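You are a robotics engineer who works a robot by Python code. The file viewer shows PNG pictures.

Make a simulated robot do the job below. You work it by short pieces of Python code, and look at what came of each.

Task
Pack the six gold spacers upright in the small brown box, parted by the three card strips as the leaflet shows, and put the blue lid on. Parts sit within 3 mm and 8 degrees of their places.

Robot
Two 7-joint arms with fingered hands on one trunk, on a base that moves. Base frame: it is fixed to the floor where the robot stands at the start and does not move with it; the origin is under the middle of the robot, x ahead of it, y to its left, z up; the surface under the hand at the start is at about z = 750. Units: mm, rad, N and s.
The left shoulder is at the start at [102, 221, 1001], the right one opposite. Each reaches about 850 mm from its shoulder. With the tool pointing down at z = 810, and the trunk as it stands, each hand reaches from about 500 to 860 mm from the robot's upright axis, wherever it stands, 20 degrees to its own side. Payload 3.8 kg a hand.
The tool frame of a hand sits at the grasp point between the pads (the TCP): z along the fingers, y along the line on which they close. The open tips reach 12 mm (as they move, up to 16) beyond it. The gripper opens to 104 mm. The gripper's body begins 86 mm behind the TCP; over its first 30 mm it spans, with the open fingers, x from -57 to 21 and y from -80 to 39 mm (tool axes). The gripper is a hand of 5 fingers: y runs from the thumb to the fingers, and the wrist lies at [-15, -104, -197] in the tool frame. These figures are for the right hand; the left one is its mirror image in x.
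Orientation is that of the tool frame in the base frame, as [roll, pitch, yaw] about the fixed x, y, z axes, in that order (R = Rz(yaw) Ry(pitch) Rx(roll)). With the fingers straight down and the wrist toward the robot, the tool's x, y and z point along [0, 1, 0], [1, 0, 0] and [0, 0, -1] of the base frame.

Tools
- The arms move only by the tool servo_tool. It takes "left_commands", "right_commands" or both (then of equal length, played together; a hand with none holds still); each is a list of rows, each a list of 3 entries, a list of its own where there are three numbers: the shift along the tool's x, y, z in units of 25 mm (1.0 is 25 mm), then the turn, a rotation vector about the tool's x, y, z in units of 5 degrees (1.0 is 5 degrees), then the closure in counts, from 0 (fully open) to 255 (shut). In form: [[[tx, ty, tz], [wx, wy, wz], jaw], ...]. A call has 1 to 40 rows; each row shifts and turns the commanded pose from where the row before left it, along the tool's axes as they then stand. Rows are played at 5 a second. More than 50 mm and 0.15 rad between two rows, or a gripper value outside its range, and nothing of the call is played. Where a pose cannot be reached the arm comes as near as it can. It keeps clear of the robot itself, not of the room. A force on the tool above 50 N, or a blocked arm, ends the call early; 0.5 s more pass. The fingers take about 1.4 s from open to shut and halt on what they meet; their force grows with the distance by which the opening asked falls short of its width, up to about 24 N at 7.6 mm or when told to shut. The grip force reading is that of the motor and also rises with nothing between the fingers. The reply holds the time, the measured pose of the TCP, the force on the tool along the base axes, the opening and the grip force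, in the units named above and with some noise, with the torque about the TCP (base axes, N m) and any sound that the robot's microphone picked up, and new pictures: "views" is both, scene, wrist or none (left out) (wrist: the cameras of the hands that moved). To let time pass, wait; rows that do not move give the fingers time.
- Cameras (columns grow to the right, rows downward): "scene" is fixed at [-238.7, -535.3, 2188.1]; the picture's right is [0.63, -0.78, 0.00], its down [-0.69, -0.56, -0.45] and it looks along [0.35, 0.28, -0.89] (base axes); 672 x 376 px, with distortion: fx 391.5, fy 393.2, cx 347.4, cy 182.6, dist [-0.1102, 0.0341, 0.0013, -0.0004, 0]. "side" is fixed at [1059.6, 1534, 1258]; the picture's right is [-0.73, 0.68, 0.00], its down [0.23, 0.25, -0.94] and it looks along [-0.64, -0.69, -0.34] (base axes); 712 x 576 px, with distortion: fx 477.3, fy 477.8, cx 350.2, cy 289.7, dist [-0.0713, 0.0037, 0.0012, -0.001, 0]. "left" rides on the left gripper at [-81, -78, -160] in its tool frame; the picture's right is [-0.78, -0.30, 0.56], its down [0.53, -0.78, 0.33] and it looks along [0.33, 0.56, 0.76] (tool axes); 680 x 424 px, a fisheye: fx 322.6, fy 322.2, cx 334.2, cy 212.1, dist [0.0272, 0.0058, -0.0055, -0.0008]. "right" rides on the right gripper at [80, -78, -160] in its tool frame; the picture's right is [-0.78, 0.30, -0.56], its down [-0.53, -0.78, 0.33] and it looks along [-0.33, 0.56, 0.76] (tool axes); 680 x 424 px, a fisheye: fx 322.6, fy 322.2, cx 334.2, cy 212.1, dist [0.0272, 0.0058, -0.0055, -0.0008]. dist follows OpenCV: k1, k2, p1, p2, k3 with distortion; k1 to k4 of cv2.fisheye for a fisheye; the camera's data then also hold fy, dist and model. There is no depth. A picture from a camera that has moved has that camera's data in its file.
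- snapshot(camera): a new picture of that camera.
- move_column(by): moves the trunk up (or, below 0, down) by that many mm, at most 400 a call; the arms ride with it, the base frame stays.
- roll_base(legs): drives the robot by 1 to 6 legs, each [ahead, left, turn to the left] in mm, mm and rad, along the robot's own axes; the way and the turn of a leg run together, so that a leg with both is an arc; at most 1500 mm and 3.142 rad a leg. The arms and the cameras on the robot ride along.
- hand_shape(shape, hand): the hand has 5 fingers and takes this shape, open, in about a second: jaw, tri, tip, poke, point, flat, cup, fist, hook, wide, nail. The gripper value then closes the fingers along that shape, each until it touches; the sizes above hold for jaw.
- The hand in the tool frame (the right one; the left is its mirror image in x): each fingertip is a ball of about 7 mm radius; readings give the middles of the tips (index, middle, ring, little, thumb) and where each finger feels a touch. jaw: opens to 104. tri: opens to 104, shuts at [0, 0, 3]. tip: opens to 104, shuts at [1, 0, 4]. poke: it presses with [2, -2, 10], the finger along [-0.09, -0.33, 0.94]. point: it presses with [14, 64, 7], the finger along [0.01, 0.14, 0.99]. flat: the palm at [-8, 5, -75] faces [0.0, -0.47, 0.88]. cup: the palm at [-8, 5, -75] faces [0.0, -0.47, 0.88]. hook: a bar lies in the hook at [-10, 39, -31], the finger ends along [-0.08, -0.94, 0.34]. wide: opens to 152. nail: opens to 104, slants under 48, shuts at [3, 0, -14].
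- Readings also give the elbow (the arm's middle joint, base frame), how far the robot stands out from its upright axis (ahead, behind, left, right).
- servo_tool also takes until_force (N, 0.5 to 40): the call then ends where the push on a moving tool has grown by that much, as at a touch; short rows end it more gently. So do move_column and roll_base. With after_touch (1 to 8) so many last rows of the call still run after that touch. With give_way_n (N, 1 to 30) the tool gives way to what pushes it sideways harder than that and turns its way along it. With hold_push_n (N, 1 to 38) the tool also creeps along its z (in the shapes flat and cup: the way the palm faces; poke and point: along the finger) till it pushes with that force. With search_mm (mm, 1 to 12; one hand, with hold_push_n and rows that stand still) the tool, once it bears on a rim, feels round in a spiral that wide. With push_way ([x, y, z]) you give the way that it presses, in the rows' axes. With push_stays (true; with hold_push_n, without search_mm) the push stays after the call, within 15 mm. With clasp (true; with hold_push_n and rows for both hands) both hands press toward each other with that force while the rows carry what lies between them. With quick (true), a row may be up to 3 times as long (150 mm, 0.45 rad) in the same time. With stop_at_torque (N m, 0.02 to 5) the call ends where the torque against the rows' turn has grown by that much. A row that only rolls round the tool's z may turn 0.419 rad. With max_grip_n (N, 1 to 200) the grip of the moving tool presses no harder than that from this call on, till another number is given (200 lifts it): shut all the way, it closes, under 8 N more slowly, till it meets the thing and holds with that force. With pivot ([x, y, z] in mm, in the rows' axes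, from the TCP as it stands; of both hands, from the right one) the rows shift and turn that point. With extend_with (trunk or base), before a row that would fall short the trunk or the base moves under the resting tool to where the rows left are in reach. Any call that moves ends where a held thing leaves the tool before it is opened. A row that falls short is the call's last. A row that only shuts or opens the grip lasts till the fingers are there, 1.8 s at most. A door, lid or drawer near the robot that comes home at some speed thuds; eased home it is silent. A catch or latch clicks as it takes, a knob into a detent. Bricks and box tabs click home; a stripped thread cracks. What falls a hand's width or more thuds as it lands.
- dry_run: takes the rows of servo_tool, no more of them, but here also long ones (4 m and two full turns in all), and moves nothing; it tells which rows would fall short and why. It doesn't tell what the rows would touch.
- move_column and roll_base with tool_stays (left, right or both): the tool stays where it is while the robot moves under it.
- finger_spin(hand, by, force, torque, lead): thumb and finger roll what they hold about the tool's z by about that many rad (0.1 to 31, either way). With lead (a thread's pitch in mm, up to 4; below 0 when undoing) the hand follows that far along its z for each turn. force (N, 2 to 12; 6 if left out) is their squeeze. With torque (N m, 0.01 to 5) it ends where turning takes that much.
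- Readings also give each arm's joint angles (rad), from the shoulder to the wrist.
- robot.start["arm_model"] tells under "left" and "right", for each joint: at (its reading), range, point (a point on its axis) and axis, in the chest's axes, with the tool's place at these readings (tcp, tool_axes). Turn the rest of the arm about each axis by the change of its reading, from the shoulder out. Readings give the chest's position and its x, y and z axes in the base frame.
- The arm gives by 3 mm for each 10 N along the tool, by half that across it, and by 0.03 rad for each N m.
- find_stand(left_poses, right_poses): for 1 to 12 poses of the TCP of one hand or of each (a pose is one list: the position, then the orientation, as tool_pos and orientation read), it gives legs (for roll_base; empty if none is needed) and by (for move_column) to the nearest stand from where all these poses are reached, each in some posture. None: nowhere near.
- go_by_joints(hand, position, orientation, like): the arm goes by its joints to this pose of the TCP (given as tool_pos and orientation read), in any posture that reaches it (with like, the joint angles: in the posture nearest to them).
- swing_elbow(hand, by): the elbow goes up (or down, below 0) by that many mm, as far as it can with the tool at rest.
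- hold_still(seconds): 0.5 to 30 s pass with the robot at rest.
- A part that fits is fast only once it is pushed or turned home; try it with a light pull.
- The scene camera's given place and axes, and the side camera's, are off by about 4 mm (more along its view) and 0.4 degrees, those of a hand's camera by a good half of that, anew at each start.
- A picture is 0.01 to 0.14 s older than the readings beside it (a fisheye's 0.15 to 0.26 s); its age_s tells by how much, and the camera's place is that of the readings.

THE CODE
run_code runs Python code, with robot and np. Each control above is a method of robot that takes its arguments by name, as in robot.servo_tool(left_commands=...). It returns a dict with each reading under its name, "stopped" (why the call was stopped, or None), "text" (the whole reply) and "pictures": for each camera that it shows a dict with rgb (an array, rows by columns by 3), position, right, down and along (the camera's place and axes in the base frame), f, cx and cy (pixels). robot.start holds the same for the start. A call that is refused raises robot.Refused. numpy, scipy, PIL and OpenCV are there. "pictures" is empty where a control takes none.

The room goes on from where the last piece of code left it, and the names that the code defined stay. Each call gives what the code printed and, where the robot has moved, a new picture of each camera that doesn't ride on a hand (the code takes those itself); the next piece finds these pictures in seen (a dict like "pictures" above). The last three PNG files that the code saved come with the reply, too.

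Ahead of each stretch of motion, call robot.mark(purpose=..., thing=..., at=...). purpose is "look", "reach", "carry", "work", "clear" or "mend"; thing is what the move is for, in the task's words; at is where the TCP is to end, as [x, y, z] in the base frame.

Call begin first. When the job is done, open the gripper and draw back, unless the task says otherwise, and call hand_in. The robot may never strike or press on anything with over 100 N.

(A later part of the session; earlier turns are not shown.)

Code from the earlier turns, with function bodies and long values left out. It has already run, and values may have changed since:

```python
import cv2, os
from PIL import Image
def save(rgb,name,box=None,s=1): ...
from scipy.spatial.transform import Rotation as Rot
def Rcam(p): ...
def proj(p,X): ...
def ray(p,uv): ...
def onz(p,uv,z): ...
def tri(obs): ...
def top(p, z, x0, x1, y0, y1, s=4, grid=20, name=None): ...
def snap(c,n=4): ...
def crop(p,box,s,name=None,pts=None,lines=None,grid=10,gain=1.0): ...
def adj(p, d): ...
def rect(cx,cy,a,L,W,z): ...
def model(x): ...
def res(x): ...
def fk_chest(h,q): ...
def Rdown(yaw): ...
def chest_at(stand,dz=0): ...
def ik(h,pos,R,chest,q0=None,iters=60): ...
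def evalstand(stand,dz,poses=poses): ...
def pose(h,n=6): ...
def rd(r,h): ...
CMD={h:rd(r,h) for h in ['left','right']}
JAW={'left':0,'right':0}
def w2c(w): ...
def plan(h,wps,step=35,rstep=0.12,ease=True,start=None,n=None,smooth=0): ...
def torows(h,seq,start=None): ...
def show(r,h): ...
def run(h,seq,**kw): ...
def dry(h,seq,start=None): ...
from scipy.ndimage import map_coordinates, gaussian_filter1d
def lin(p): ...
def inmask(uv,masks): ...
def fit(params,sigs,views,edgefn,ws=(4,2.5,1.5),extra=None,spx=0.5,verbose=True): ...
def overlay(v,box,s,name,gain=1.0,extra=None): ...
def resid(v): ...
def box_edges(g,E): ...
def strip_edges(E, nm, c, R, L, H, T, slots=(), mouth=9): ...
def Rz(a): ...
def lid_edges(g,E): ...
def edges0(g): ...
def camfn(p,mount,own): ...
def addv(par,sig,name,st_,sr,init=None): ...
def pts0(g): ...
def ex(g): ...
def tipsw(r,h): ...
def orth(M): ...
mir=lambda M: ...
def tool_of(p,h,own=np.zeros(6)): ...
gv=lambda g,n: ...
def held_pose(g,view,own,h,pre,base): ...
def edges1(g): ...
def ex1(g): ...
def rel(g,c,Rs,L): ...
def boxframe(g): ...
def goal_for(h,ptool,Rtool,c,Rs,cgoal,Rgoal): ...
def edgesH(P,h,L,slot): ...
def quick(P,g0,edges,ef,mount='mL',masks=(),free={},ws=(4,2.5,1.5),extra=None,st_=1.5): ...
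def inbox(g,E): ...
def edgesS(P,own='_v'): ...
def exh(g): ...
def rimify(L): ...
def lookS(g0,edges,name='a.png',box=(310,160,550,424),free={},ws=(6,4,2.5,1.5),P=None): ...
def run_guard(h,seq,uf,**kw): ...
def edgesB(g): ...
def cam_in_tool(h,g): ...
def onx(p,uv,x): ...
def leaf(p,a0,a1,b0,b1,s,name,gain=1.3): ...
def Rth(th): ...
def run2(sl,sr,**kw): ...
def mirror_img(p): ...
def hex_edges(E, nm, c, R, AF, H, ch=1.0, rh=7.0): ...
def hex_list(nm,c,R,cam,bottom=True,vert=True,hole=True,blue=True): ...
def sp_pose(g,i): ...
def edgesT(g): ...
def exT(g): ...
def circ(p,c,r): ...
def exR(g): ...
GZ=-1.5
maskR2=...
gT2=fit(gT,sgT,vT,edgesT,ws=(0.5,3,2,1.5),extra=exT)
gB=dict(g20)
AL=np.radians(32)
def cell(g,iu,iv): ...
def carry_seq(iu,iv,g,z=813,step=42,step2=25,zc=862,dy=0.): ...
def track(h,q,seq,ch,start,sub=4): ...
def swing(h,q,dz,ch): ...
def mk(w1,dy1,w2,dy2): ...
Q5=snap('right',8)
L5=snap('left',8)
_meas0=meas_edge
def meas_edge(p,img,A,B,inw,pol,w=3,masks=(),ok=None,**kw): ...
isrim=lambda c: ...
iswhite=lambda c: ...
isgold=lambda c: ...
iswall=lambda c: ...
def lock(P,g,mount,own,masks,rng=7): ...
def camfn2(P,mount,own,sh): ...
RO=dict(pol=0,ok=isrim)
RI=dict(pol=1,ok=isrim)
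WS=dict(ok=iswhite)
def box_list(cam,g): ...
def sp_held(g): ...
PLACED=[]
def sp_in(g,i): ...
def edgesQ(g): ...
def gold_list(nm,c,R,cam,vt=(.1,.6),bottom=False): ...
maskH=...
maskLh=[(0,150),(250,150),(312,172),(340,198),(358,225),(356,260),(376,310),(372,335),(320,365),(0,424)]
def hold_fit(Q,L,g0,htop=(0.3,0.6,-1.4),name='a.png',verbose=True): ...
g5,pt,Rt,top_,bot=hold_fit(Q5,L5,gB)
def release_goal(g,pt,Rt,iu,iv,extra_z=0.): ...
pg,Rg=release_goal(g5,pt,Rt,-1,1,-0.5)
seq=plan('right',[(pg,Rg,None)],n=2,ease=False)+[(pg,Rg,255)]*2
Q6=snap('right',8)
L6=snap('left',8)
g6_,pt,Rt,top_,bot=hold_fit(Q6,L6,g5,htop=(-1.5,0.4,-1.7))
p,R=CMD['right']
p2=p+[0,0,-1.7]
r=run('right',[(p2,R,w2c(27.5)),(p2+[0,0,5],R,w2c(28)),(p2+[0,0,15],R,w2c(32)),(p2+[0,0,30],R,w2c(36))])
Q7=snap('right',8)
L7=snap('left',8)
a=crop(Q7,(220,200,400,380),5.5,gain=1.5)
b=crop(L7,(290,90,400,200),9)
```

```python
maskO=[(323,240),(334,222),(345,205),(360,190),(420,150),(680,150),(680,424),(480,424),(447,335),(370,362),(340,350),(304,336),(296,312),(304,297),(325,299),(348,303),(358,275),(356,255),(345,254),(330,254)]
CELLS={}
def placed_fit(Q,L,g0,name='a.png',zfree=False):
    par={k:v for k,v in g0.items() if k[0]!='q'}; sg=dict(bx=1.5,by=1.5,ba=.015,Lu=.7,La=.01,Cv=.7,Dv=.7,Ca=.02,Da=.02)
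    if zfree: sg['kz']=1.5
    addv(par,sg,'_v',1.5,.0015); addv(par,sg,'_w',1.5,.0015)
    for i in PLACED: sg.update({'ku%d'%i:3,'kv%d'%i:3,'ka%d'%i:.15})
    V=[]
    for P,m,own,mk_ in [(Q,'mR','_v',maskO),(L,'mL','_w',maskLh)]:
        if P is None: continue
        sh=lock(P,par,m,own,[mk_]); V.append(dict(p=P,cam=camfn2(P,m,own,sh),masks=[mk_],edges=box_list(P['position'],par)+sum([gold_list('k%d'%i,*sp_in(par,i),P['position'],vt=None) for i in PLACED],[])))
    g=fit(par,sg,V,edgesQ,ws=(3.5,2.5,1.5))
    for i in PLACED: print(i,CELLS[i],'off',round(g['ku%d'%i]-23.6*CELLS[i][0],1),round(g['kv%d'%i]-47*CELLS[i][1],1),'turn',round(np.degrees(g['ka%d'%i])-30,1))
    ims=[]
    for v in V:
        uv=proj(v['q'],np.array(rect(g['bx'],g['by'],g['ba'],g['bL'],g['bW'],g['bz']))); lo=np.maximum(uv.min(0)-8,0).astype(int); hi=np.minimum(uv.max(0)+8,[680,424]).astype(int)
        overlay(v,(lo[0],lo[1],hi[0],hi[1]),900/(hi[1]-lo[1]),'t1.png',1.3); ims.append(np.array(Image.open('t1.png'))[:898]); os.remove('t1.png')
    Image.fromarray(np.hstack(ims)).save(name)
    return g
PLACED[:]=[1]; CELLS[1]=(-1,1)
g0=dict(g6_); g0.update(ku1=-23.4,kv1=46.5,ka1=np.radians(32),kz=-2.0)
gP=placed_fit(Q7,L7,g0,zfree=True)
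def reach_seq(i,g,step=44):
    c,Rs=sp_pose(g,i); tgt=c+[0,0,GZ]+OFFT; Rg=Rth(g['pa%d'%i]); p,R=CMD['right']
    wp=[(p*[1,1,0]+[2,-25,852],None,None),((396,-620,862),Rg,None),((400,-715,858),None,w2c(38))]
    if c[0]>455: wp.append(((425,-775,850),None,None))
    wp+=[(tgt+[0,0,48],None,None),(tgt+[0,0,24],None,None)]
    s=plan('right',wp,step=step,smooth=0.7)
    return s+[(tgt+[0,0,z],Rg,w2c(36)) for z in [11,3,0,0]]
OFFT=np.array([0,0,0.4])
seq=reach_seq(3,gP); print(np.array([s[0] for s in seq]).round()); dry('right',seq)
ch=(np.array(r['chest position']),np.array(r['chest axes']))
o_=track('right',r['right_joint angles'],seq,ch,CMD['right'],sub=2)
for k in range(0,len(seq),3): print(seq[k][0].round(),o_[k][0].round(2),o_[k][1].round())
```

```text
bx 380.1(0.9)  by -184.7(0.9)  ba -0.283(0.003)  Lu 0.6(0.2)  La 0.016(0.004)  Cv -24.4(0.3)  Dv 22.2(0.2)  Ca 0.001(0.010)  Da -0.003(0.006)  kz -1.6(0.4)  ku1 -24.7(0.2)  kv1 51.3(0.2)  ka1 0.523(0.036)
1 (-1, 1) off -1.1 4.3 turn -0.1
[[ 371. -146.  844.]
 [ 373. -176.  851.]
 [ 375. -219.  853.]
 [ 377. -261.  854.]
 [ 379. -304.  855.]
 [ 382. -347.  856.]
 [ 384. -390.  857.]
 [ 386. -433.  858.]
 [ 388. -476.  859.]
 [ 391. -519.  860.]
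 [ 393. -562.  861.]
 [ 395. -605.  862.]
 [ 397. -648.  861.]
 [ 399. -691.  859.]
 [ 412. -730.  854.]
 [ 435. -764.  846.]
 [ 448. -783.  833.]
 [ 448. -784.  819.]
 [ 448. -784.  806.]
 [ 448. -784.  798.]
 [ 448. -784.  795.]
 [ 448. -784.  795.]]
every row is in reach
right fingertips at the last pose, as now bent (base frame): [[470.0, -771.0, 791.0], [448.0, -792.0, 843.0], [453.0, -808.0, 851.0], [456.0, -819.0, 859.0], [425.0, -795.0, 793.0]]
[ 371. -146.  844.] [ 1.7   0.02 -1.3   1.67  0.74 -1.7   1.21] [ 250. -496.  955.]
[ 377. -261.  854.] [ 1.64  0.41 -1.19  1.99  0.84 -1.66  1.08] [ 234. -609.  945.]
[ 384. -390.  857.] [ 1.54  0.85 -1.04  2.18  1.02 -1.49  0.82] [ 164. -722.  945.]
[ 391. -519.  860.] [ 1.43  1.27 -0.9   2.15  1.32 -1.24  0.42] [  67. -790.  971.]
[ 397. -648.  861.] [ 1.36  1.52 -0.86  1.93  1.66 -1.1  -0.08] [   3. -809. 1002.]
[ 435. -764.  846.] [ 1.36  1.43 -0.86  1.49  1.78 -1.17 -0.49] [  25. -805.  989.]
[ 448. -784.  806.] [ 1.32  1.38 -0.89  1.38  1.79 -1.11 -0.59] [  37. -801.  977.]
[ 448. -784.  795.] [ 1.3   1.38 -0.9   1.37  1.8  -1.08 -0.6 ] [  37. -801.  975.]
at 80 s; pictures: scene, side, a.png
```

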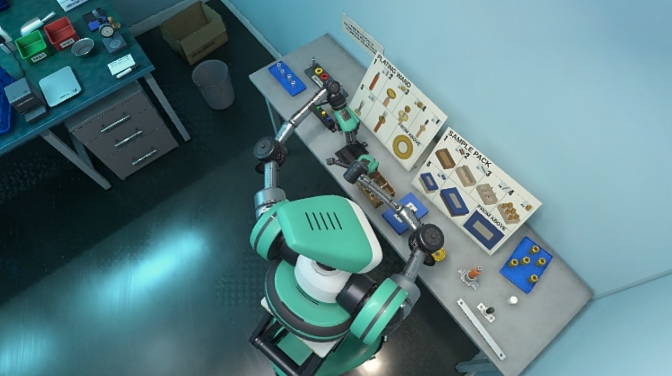

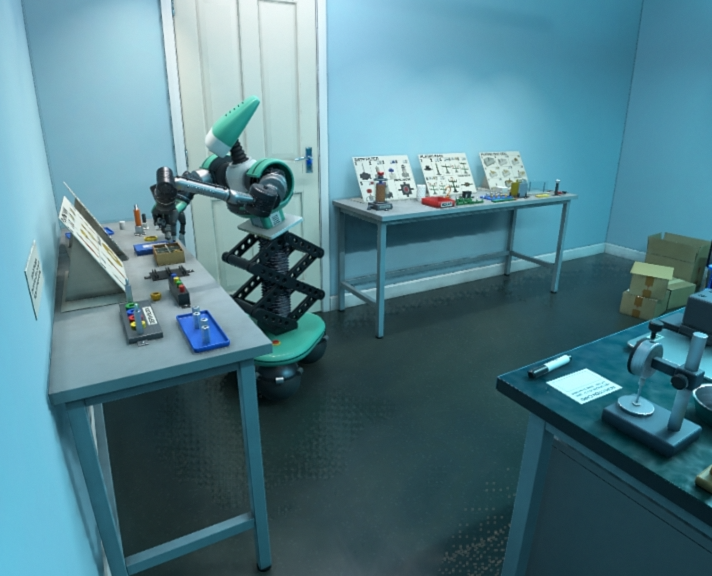

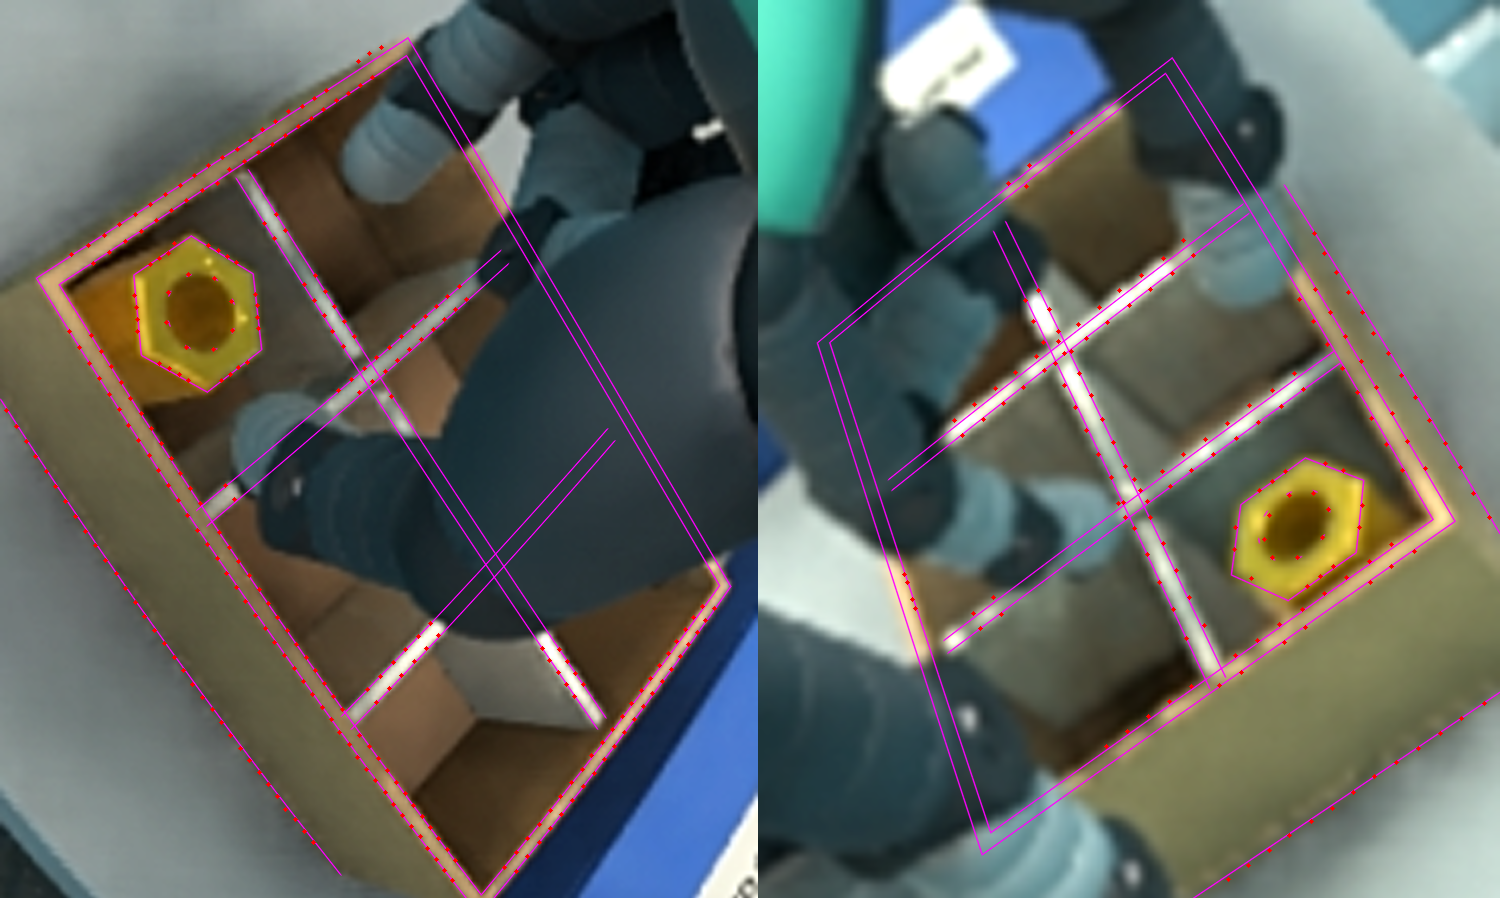

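```python
robot.mark(purpose='reach',thing='gold spacer 2',at=[448,-784,795])
seq=seq+[seq[-1]]
r=run('right',seq)
LEFT=[0,1,2,3,5]
gW=dict(gT2)
def pick_fit(i,r,mask=None,name='a.png',Q=None,ws=(4,2.5,1.5)):
    global gW
    Q=Q or snap('right',8); par=dict(gW); sg={}
    addv(par,sg,'_v',1.3,.0012)
    # start from the mean of reading, camera place and command
    p0,_=tool_of(Q,'right'); sh=(rd(r,'right')[0]+CMD['right'][0]+p0)/3-p0
    q=camfn2(Q,'mR','_v',sh)(par); mask=mask or maskR2
    vis=[]
    for j in LEFT:
        u=proj(q,sp_pose(par,j)[0])
        if j==i or (15<u[0]<665 and 15<u[1]<410 and not inmask(u,[mask])): vis.append(j)
    # coarse lock on the hole of the target
    c=sp_pose(par,i)[0]; a=np.linspace(0,2*np.pi,24,endpoint=False); ring=lambda rr:proj(q,c+rr*np.c_[np.cos(a),np.sin(a),0*a])
    im=Q['rgb'].astype(np.float32); Y=im[...,0]+im[...,1]-im[...,2]; ri,ro=ring(5.6),ring(8.6)
    sm=lambda P_,dx,dy:map_coordinates(Y,[P_[:,1]+dy,P_[:,0]+dx],order=1)
    _,dx,dy=max((np.clip(sm(ro,dx,dy)-sm(ri,dx,dy),-60,60).sum()+0.2*np.clip(sm(ri,dx,dy),-50,50).sum(),dx,dy) for dx in np.arange(-8,8.1,.5) for dy in np.arange(-8,8.1,.5))
    d=onz(q,proj(q,c)+[dx,dy],c[2])-c; sh=sh-d
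    for j in vis: sg.update({'px%d'%j:1.,'py%d'%j:1.,'pa%d'%j:.08})
    sg['_v0']=sg['_v1']=2.; sg['_v2']=0.9
    v=dict(p=Q,cam=camfn2(Q,'mR','_v',sh),masks=[mask],edges=sum([hex_list('s%d'%j,*sp_pose(par,j),Q['position']) for j in vis],[]))
    g=fit(par,sg,[v],edgesT,ws=(2.5,2,1.5),verbose=False)
    pt,Rt=tool_of(Q,'right',gv(g,'_v')+np.r_[sh,0,0,0]); c,Rs=sp_pose(g,i); h=Rt.T@(c-pt); n=Rt.T@Rs[:,0]
    print('spacer in tool',h.round(2),'turn',np.degrees(n[0]).round(1),'tool-CMD',(pt-CMD['right'][0]).round(1),'seen',vis)
    overlay(v,(230,160,400,330),6,name,1.4)
    gW.update({k:g[k] for k in g if k[:2] in('px','py','pa')})
    return h,np.arcsin(n[0]),Q
h,da,Q=pick_fit(3,r)
```

```text
right t 84.9 stopped None pos [ 448.  -783.8  793.5] ori [3.141, 0.001, 2.046] err [-0.2 -0.1 -1.4] F [-0.4, 0.2, 0.4] T [0.0, -0.05, 0.0] w 37.1 gf 0.1
  tips [[-0.3, 25.3, 4.4], [-7.5, -3.6, -47.2], [-25.2, -7.0, -54.8], [-37.3, -8.4, -62.2], [-0.5, -25.9, 2.0]] q [1.29, 1.388, -0.894, 1.388, 1.801, -1.075, -0.599] elbow [35.5, -801.8, 975.0] {'left_mean force': [-0.17, 0.34, -0.02], 'right_mean force': [-0.14, -0.1, -0.34]}
spacer in tool [-1.3  -0.36 -2.63] turn 3.2 tool-CMD [-0.2  1.1 -1.5] seen [3]
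at 85 s; pictures: scene, side, a.png
```

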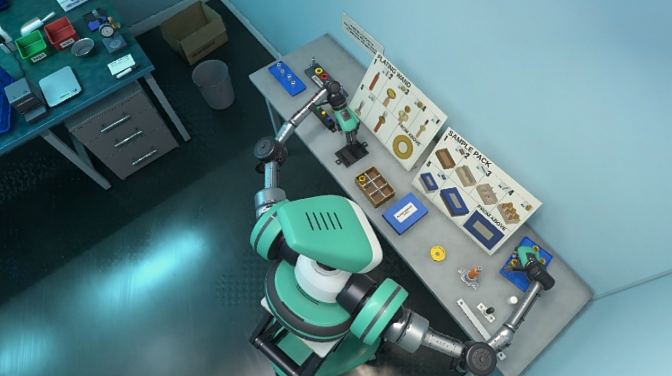

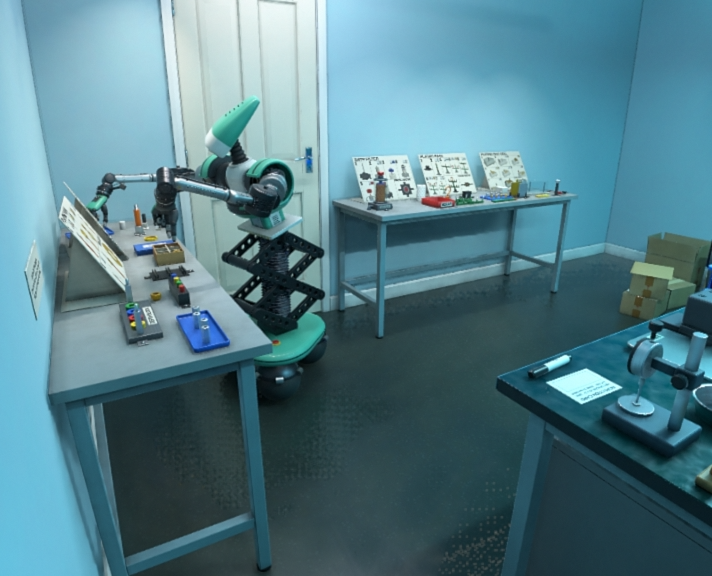

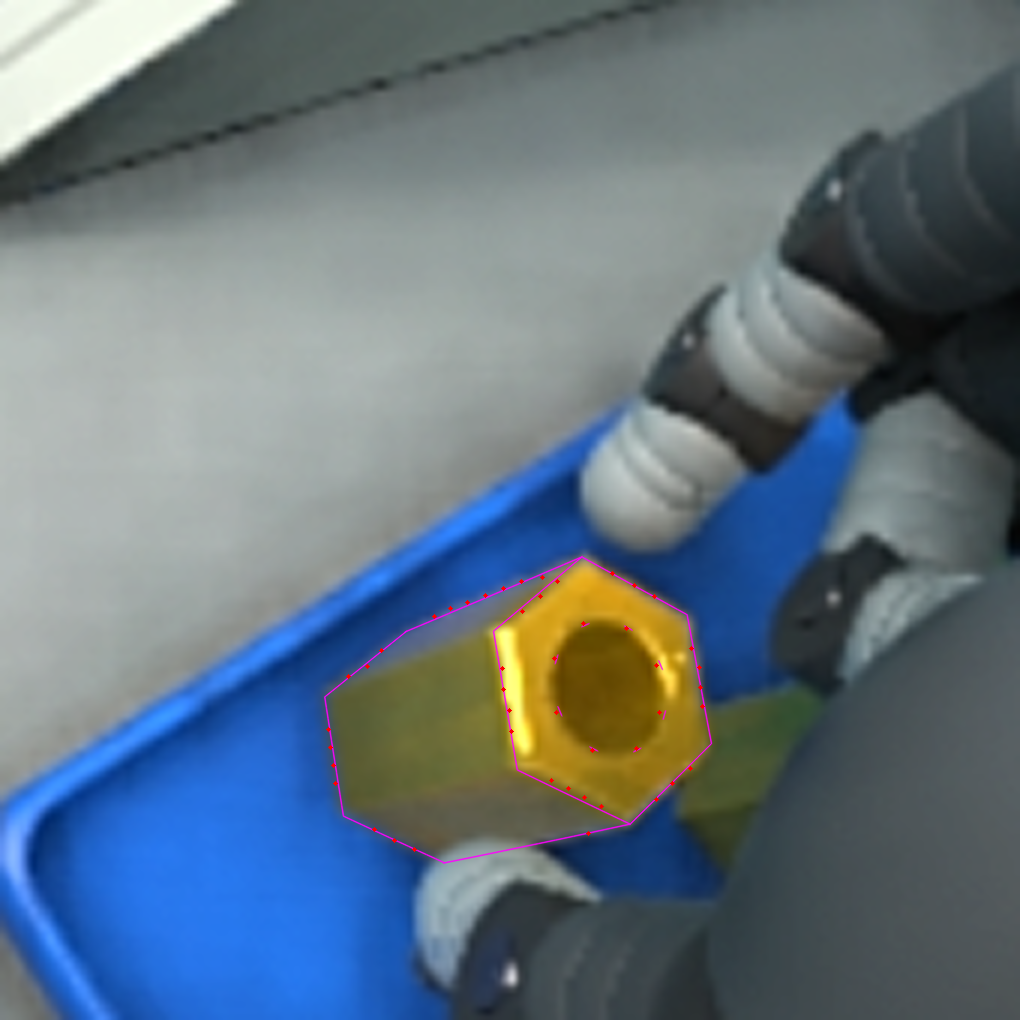

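```python
HG=np.array([0.15,0.2,-1.2])
maskR3=[(323,243),(332,226),(345,208),(360,190),(420,150),(680,150),(680,424),(330,424),(297,310),(305,292),(325,293),(338,299),(350,298),(358,275),(356,255),(345,256),(330,255)]
def align(i,h,da,w=30,gain=1.0):
    p,R=CMD['right']; p2=p+R@((h-HG)*gain); R2=R@Rot.from_rotvec([0,0,-da]).as_matrix()
    r=run('right',[(p2,R2,w2c(w))]*3)
    return (r,)+pick_fit(i,r,mask=maskR3)
r,h,da,Q=align(3,h,da*0.7)
```

```text
right t 86.0 stopped None pos [ 448.5 -785.8  797.1] ori [3.141, 0.001, 2.091] err [ 0.2 -0.5  0.8] F [-0.2, 0.3, -0.4] T [0.04, -0.01, 0.01] w 29.2 gf 0.1
  tips [[-0.2, 20.9, 3.7], [-9.1, -3.9, -47.8], [-24.3, -6.8, -55.2], [-35.2, -7.8, -61.3], [-0.1, -21.0, 2.6]] q [1.299, 1.37, -0.883, 1.353, 1.819, -1.11, -0.661] elbow [39.1, -800.6, 972.6] {'left_mean force': [-0.11, 0.2, 0.16], 'right_mean force': [0.01, -0.01, -0.06]}
spacer in tool [-0.03  0.22  0.05] turn 1.0 tool-CMD [-0.3  1.1 -0.3] seen [3]
at 86 s; pictures: scene, side, a.png
```

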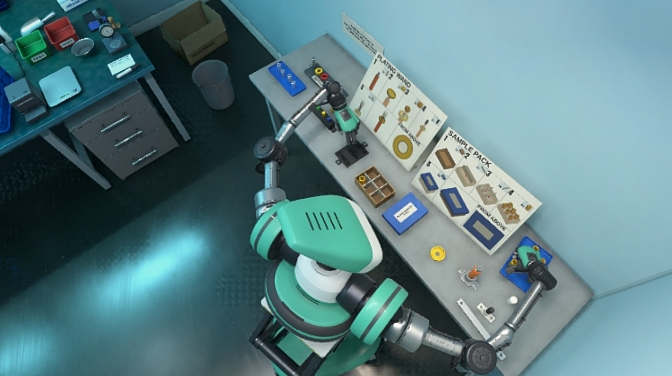

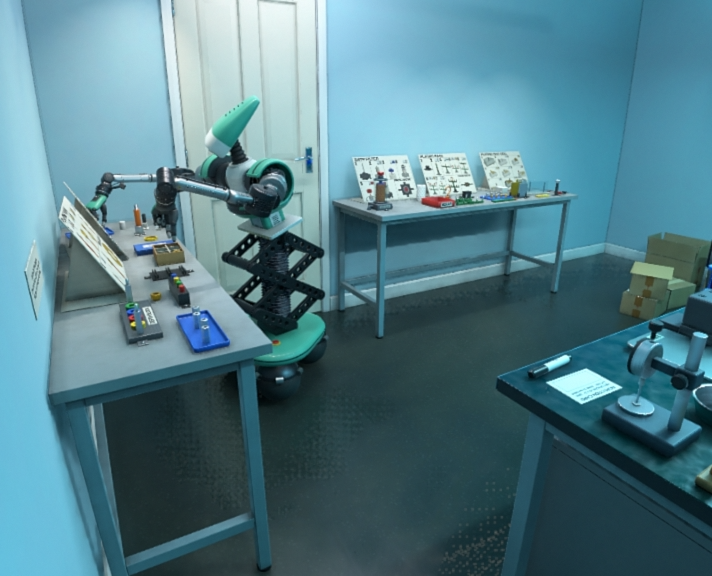

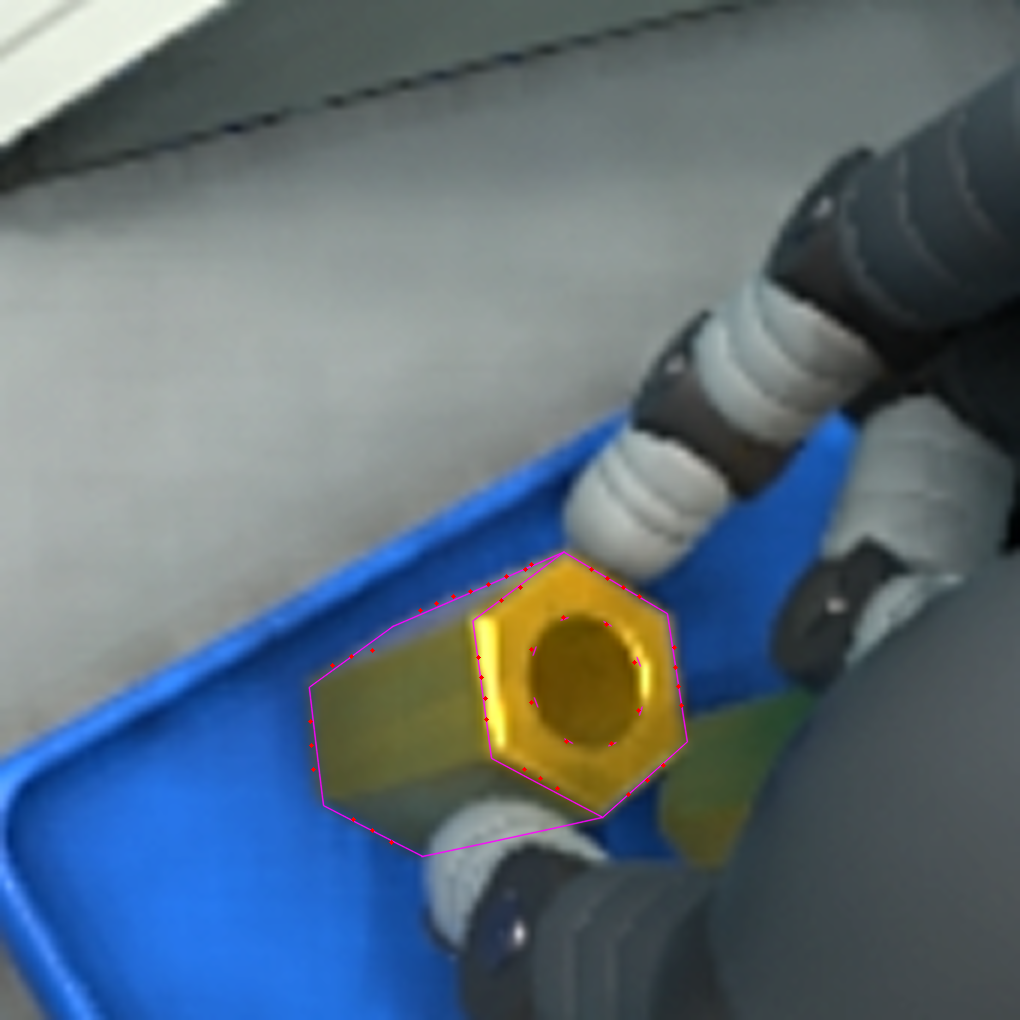

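```python
p,R=CMD['right']; p2=p+[0,0,-0.9]
r=run('right',[(p2,R,w2c(30))]*2)
h,da,Q=pick_fit(3,r,mask=maskR3)
def close_check():
    p,R=CMD['right']; r=run('right',[(p,R,255)]*2,max_grip_n=8)
    if r['right_grip_force']<6.5: r=run('right',[(p,R,255)]*2)
    return r
if abs(h[0]-HG[0])<0.6 and h[2]<-0.3:
    r=close_check()
    Qc=snap('right',8); crop(Qc,(260,220,370,330),7,'b.png',gain=1.5)
```

```text
right t 86.4 stopped None pos [ 448.8 -785.8  796.6] ori [3.141, 0.001, 2.091] err [ 0.5 -0.5  1.2] F [-0.2, 0.3, 1.2] T [0.0, 0.0, -0.04] w 28.9 gf 0.0
  tips [[0.0, 22.4, 3.8], [-9.8, -4.5, -46.8], [-24.8, -6.9, -55.5], [-35.2, -7.8, -61.3], [0.0, -23.7, 3.2]] q [1.299, 1.368, -0.883, 1.351, 1.819, -1.11, -0.661] elbow [39.1, -800.6, 972.6] {}
spacer in tool [ 0.13 -0.14 -0.47] turn 0.4 tool-CMD [0.2 1.  0.1] seen [3]
right t 87.9 stopped None pos [ 450.2 -784.9  795.9] ori [3.141, 0.001, 2.091] err [1.9 0.4 0.5] F [1.0, -0.8, -0.1] T [0.02, -0.03, -0.02] w 18.2 gf 8.4
  tips [[0.6, 14.9, 3.8], [-9.3, -4.1, -54.4], [-24.6, -7.2, -61.4], [-35.8, -6.7, -66.9], [0.1, -19.5, 2.4]] q [1.299, 1.368, -0.883, 1.351, 1.819, -1.11, -0.661] elbow [39.1, -800.6, 972.6] {'left_mean force': [0.01, -0.07, 0.05], 'right_mean force': [0.3, 0.02, -0.21], 'right_touch': [[1.1, 10.0, 3.9], None, None, None, [-0.8, -14.1, 4.0]]}
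at 88 s; pictures: scene, side, a.png, b.png
```

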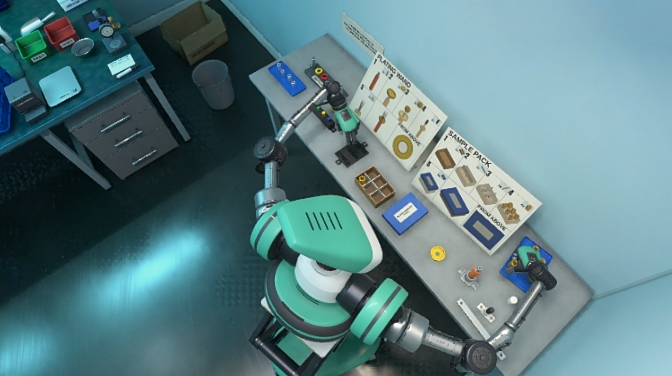

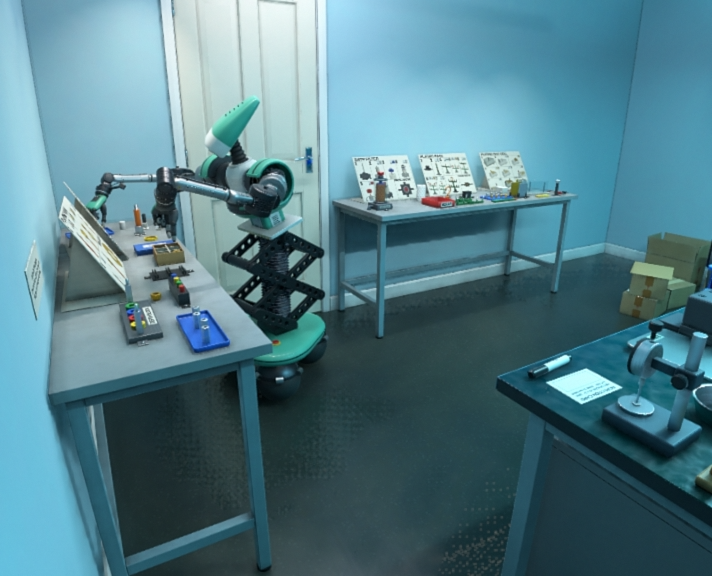

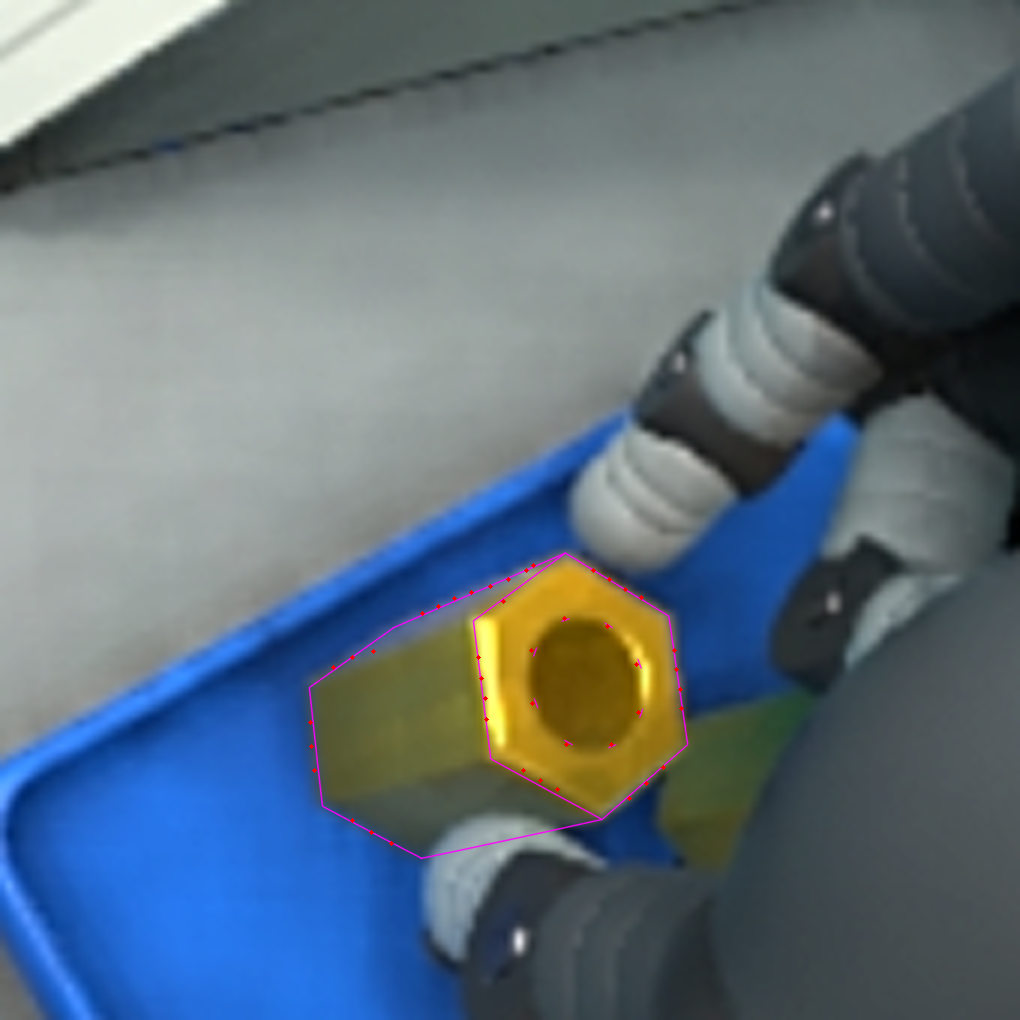

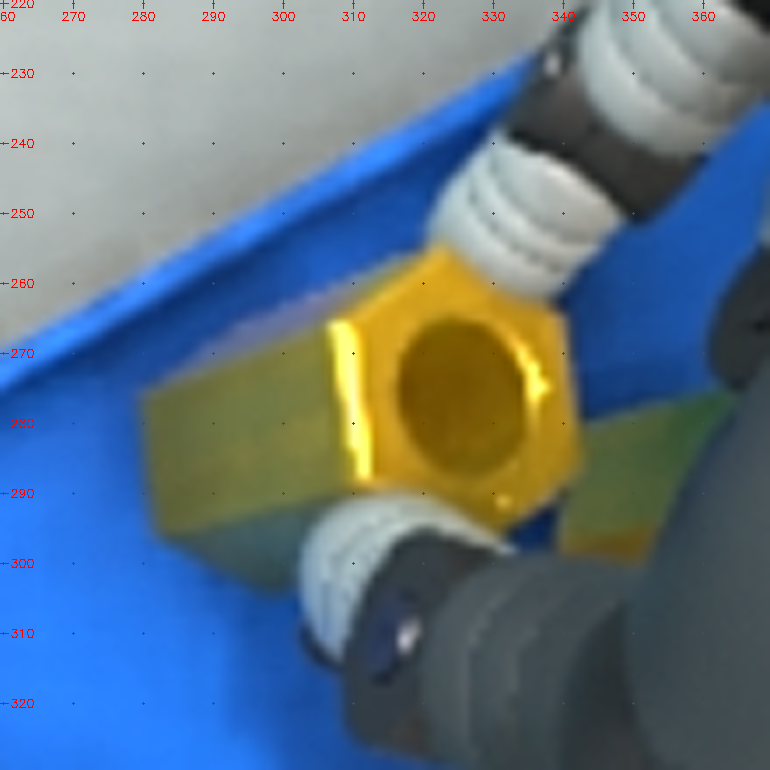

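```python
def carry_seq(iu,iv,g,z=812.5,step=42,hy=0.):
    Rg=Rth(g['ba']+AL); t=cell(g,iu,iv)*[1,1,0]-Rg[:,1]*hy; t[2]=0; p,R=CMD['right']
    s=[(p+[0,0,zz],R,255) for zz in [3,11,25]]
    wp=[([p[0],p[1],850],None,None)]
    if p[0]>455: wp.append(((425,-770,858),None,None))
    wp+=[((400,-715,860),None,None),((396,-620,862),Rg,None),(t+[0,0,854],None,None),(t+[0,0,835],None,None)]
    s+=plan('right',wp,step=step,smooth=0.6,start=s[-1][:2])
    return s+[(t+[0,0,zz],Rg,255) for zz in [823,z+2,z,z]]
def okdry(seq):
    t=robot.dry_run(right_commands=torows('right',seq))['text'].split('\n')[0]
    if not t.startswith('every row'): print(t)
    return t.startswith('every row')
LEFT.remove(3)
seq=carry_seq(-1,0,gP,hy=-2,z=811)
robot.mark(purpose='carry',thing='gold spacer 2',at=[358,-179,806])
if okdry(seq):
    r=run('right',seq)
    Q=snap('right',8); L=snap('left',8)
    maskH=[(319,252),(328,235),(343,215),(365,185),(420,150),(680,150),(680,424),(480,424),(447,333),(370,357),(340,343),(307,325),(300,298),(310,287),(323,287),(335,295),(352,294),(366,265),(350,255),(340,264),(330,261)]
    gH,pt,Rt,top_,bot=hold_fit(Q,L,gP,htop=(0.1,-2,-0.5))
```

```text
right t 93.3 stopped None pos [ 360.  -177.6  812. ] ori [3.141, -0.001, 1.85] err [0.7 0.3 1. ] F [-0.2, -0.2, -0.9] T [0.0, -0.02, 0.01] w 18.2 gf 7.6
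  tips [[0.6, 14.9, 3.8], [-7.4, -2.7, -58.7], [-24.9, -4.7, -64.7], [-37.3, -4.3, -70.1], [0.6, -19.1, 3.8]] q [1.609, 0.168, -1.311, 1.843, 0.717, -1.644, 1.215] elbow [245.6, -540.6, 929.4] {'right_touch': [[0.2, 9.5, 4.0], None, None, None, [0.7, -13.4, 2.7]]}
bx 380.3(0.9)  by -184.5(0.9)  ba -0.282(0.002)  Lu 0.6(0.2)  La 0.017(0.004)  Cv -24.3(0.3)  Dv 22.4(0.2)  Ca -0.003(0.008)  Da -0.006(0.006)  qu -22.0(0.2)  qv 1.3(0.2)  qz 15.4(0.3)  qru 0.021(0.006)  qrv 0.025(0.007)  qa 0.580(0.030)  ku1 -24.7(0.1)  kv1 51.5(0.1)  ka1 0.512(0.030)
top [-22.02   1.29  15.41] bottom [-22.98   2.11 -23.65] turn 33.2 in tool [ 0.64 -2.28 -0.28] tool in box [-19.75   1.96  15.13] tool-CMD [2.6 0.8 2.8]
at 93 s; pictures: scene, side, a.png
```

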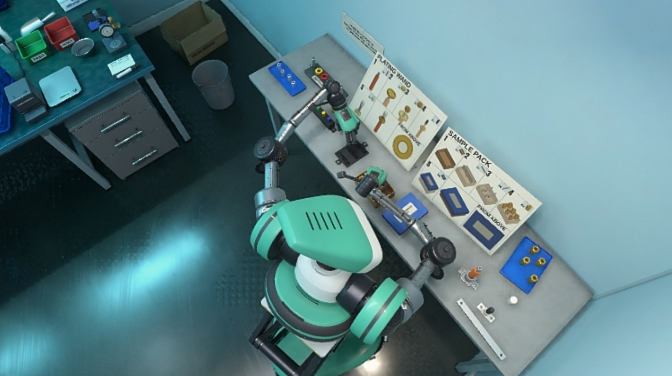

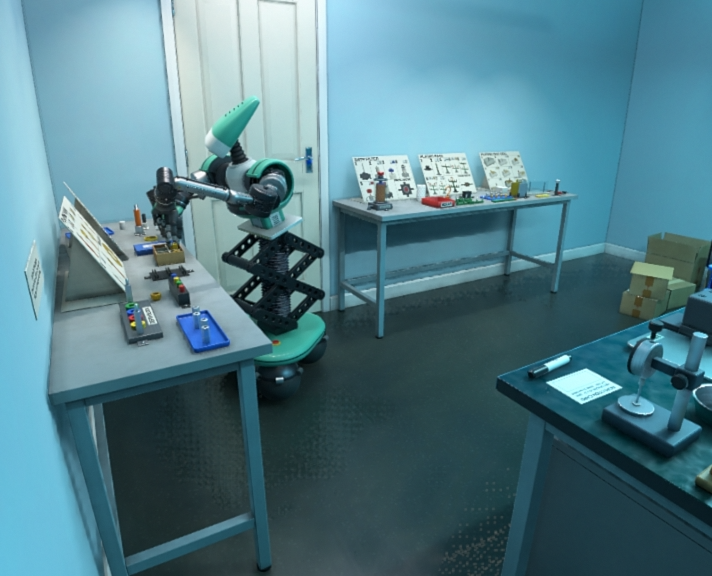

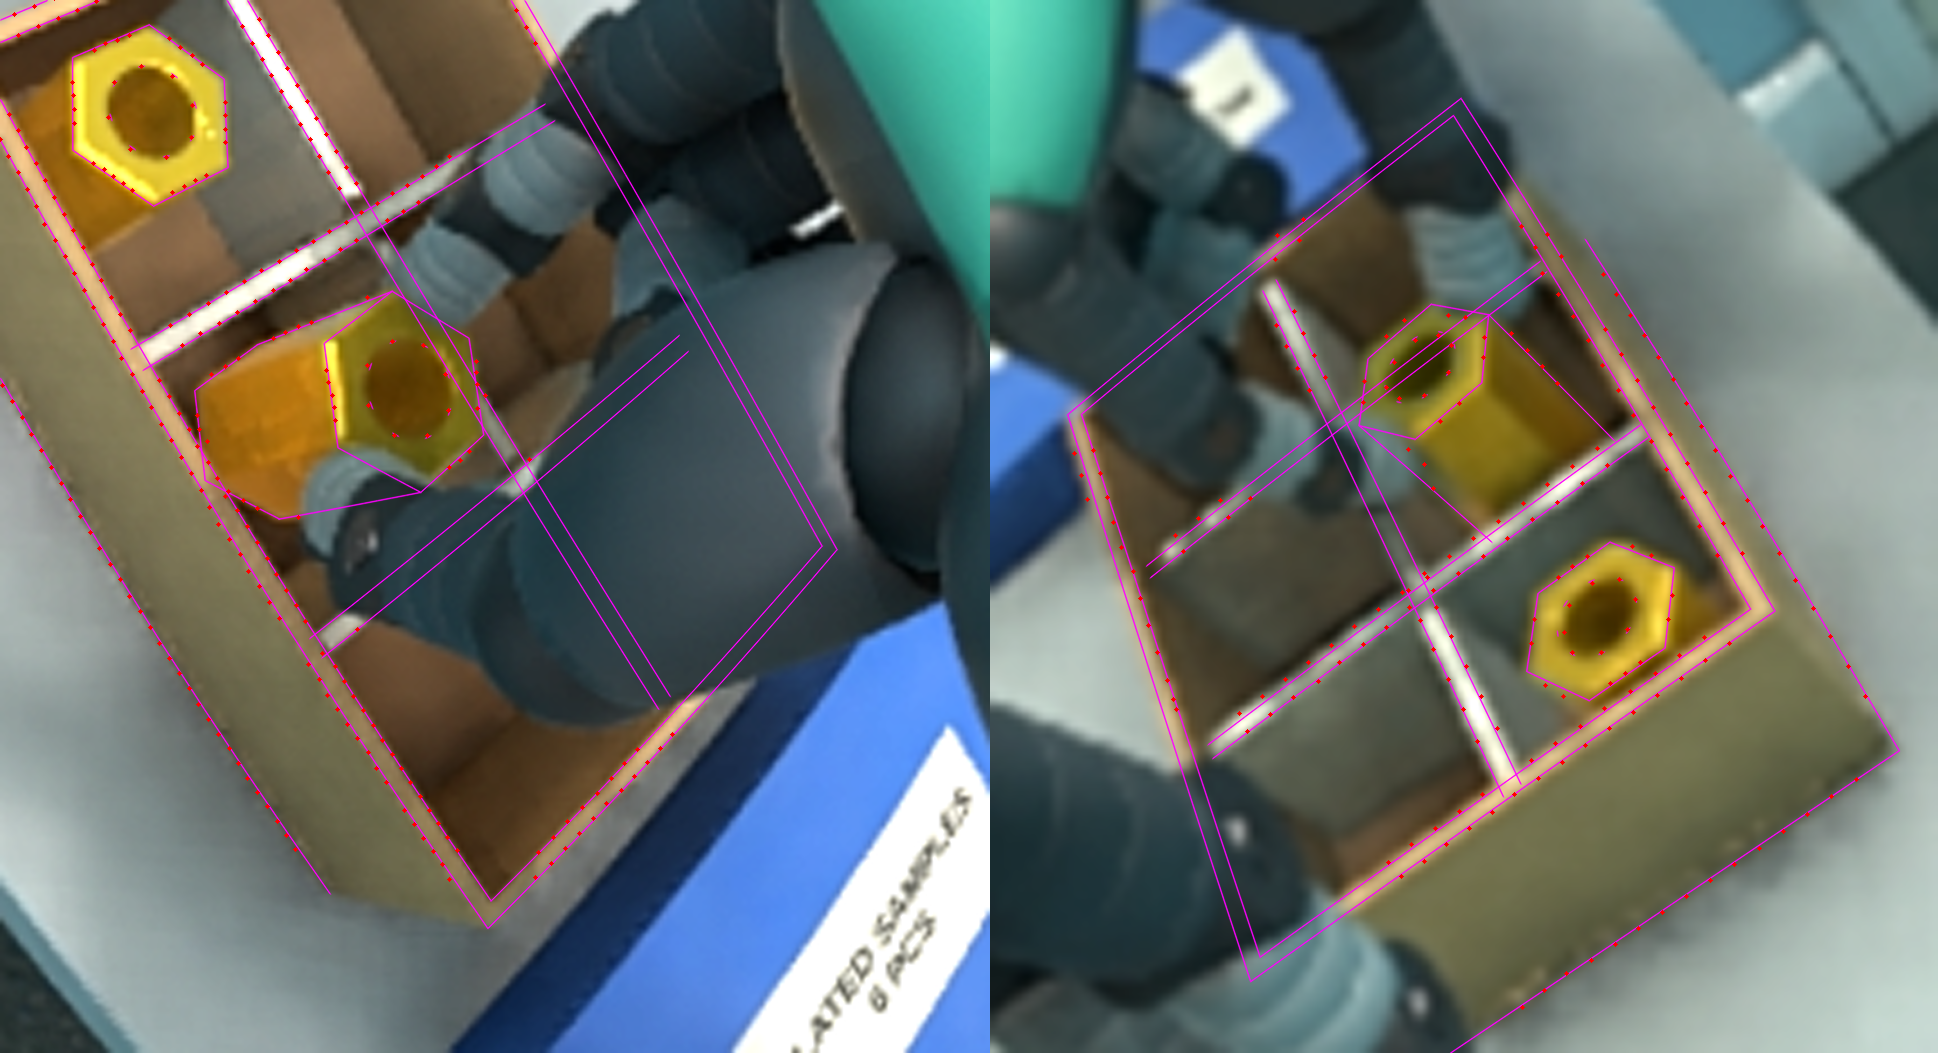

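```python
print(CMD,JAW)
Q=snap('right',8); L=snap('left',8)
gH,pt,Rt,tp,bt=hold_fit(Q,L,gH)
print(pt,Rt,tp,bt)
```

```text
{'left': (array([436.,  10., 880.]), array([[ 9.59661653e-01, -2.81157451e-01, -3.50300267e-17],
       [-2.81157451e-01, -9.59661653e-01, -1.22010610e-16],
       [ 6.87218735e-19,  1.26937856e-16, -1.00000000e+00]])), 'right': (array([ 359.27203194, -177.93716224,  811.        ]), array([[-2.71793537e-01,  9.62355586e-01,  1.17854569e-16],
       [ 9.62355586e-01,  2.71793537e-01,  3.32851085e-17],
       [ 0.00000000e+00,  1.22464680e-16, -1.00000000e+00]]))} {'left': 156.92307692307693, 'right': 255}
bx 380.5(0.9)  by -184.2(0.9)  ba -0.282(0.002)  Lu 0.6(0.2)  La 0.017(0.004)  Cv -24.2(0.3)  Dv 22.4(0.2)  Ca -0.003(0.008)  Da -0.006(0.006)  qu -22.0(0.2)  qv 1.7(0.2)  qz 15.6(0.4)  qru 0.011(0.007)  qrv 0.027(0.007)  qa 0.571(0.030)  ku1 -24.7(0.1)  kv1 51.5(0.1)  ka1 0.505(0.029)
top [-21.98   1.66  15.56] bottom [-23.04   2.1  -23.51] turn 32.7 in tool [ 0.91 -2.05 -0.4 ] tool in box [-19.76   1.98  15.16] tool-CMD [2.8 1.1 2.8]
[ 362.11445413 -176.81613938  813.80263443] [[-2.76006670e-01  9.61155678e-01  2.84904574e-04]
 [ 9.61153578e-01  2.76005417e-01  2.19321970e-03]
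 [ 2.02939036e-03  8.79180316e-04 -9.99997554e-01]] [-21.98386598   1.65584655  15.55727692] [-23.04474156   2.09854328 -23.50658936]
at 93 s; pictures: a.png
```

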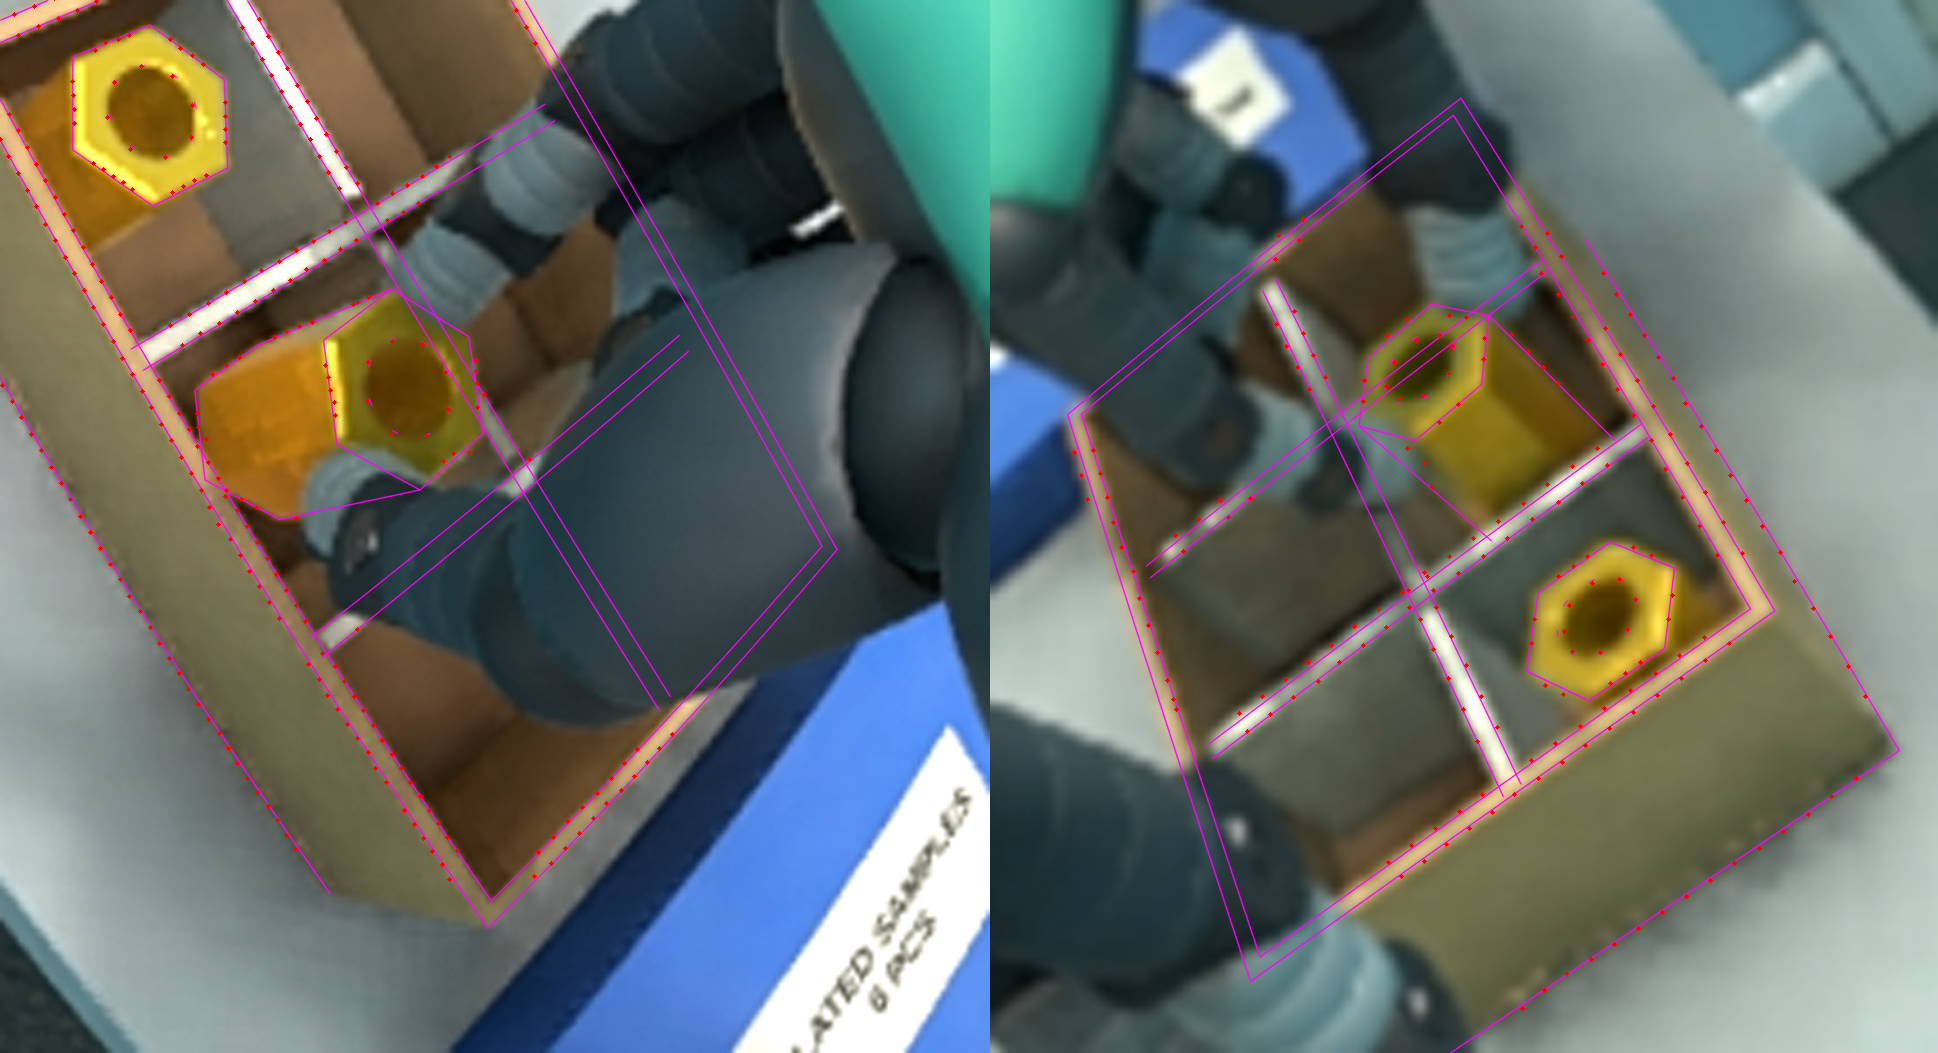

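```python
pg,Rg=release_goal(gH,pt,Rt,-1,0,-0.5)
```

```text
goal: top z 5.3 fall 7.3 shift [ -1.1  -2.1 -10.2] rot [-0.017 -0.024  0.004]
at 93 s; pictures: none, as the robot has not moved
```

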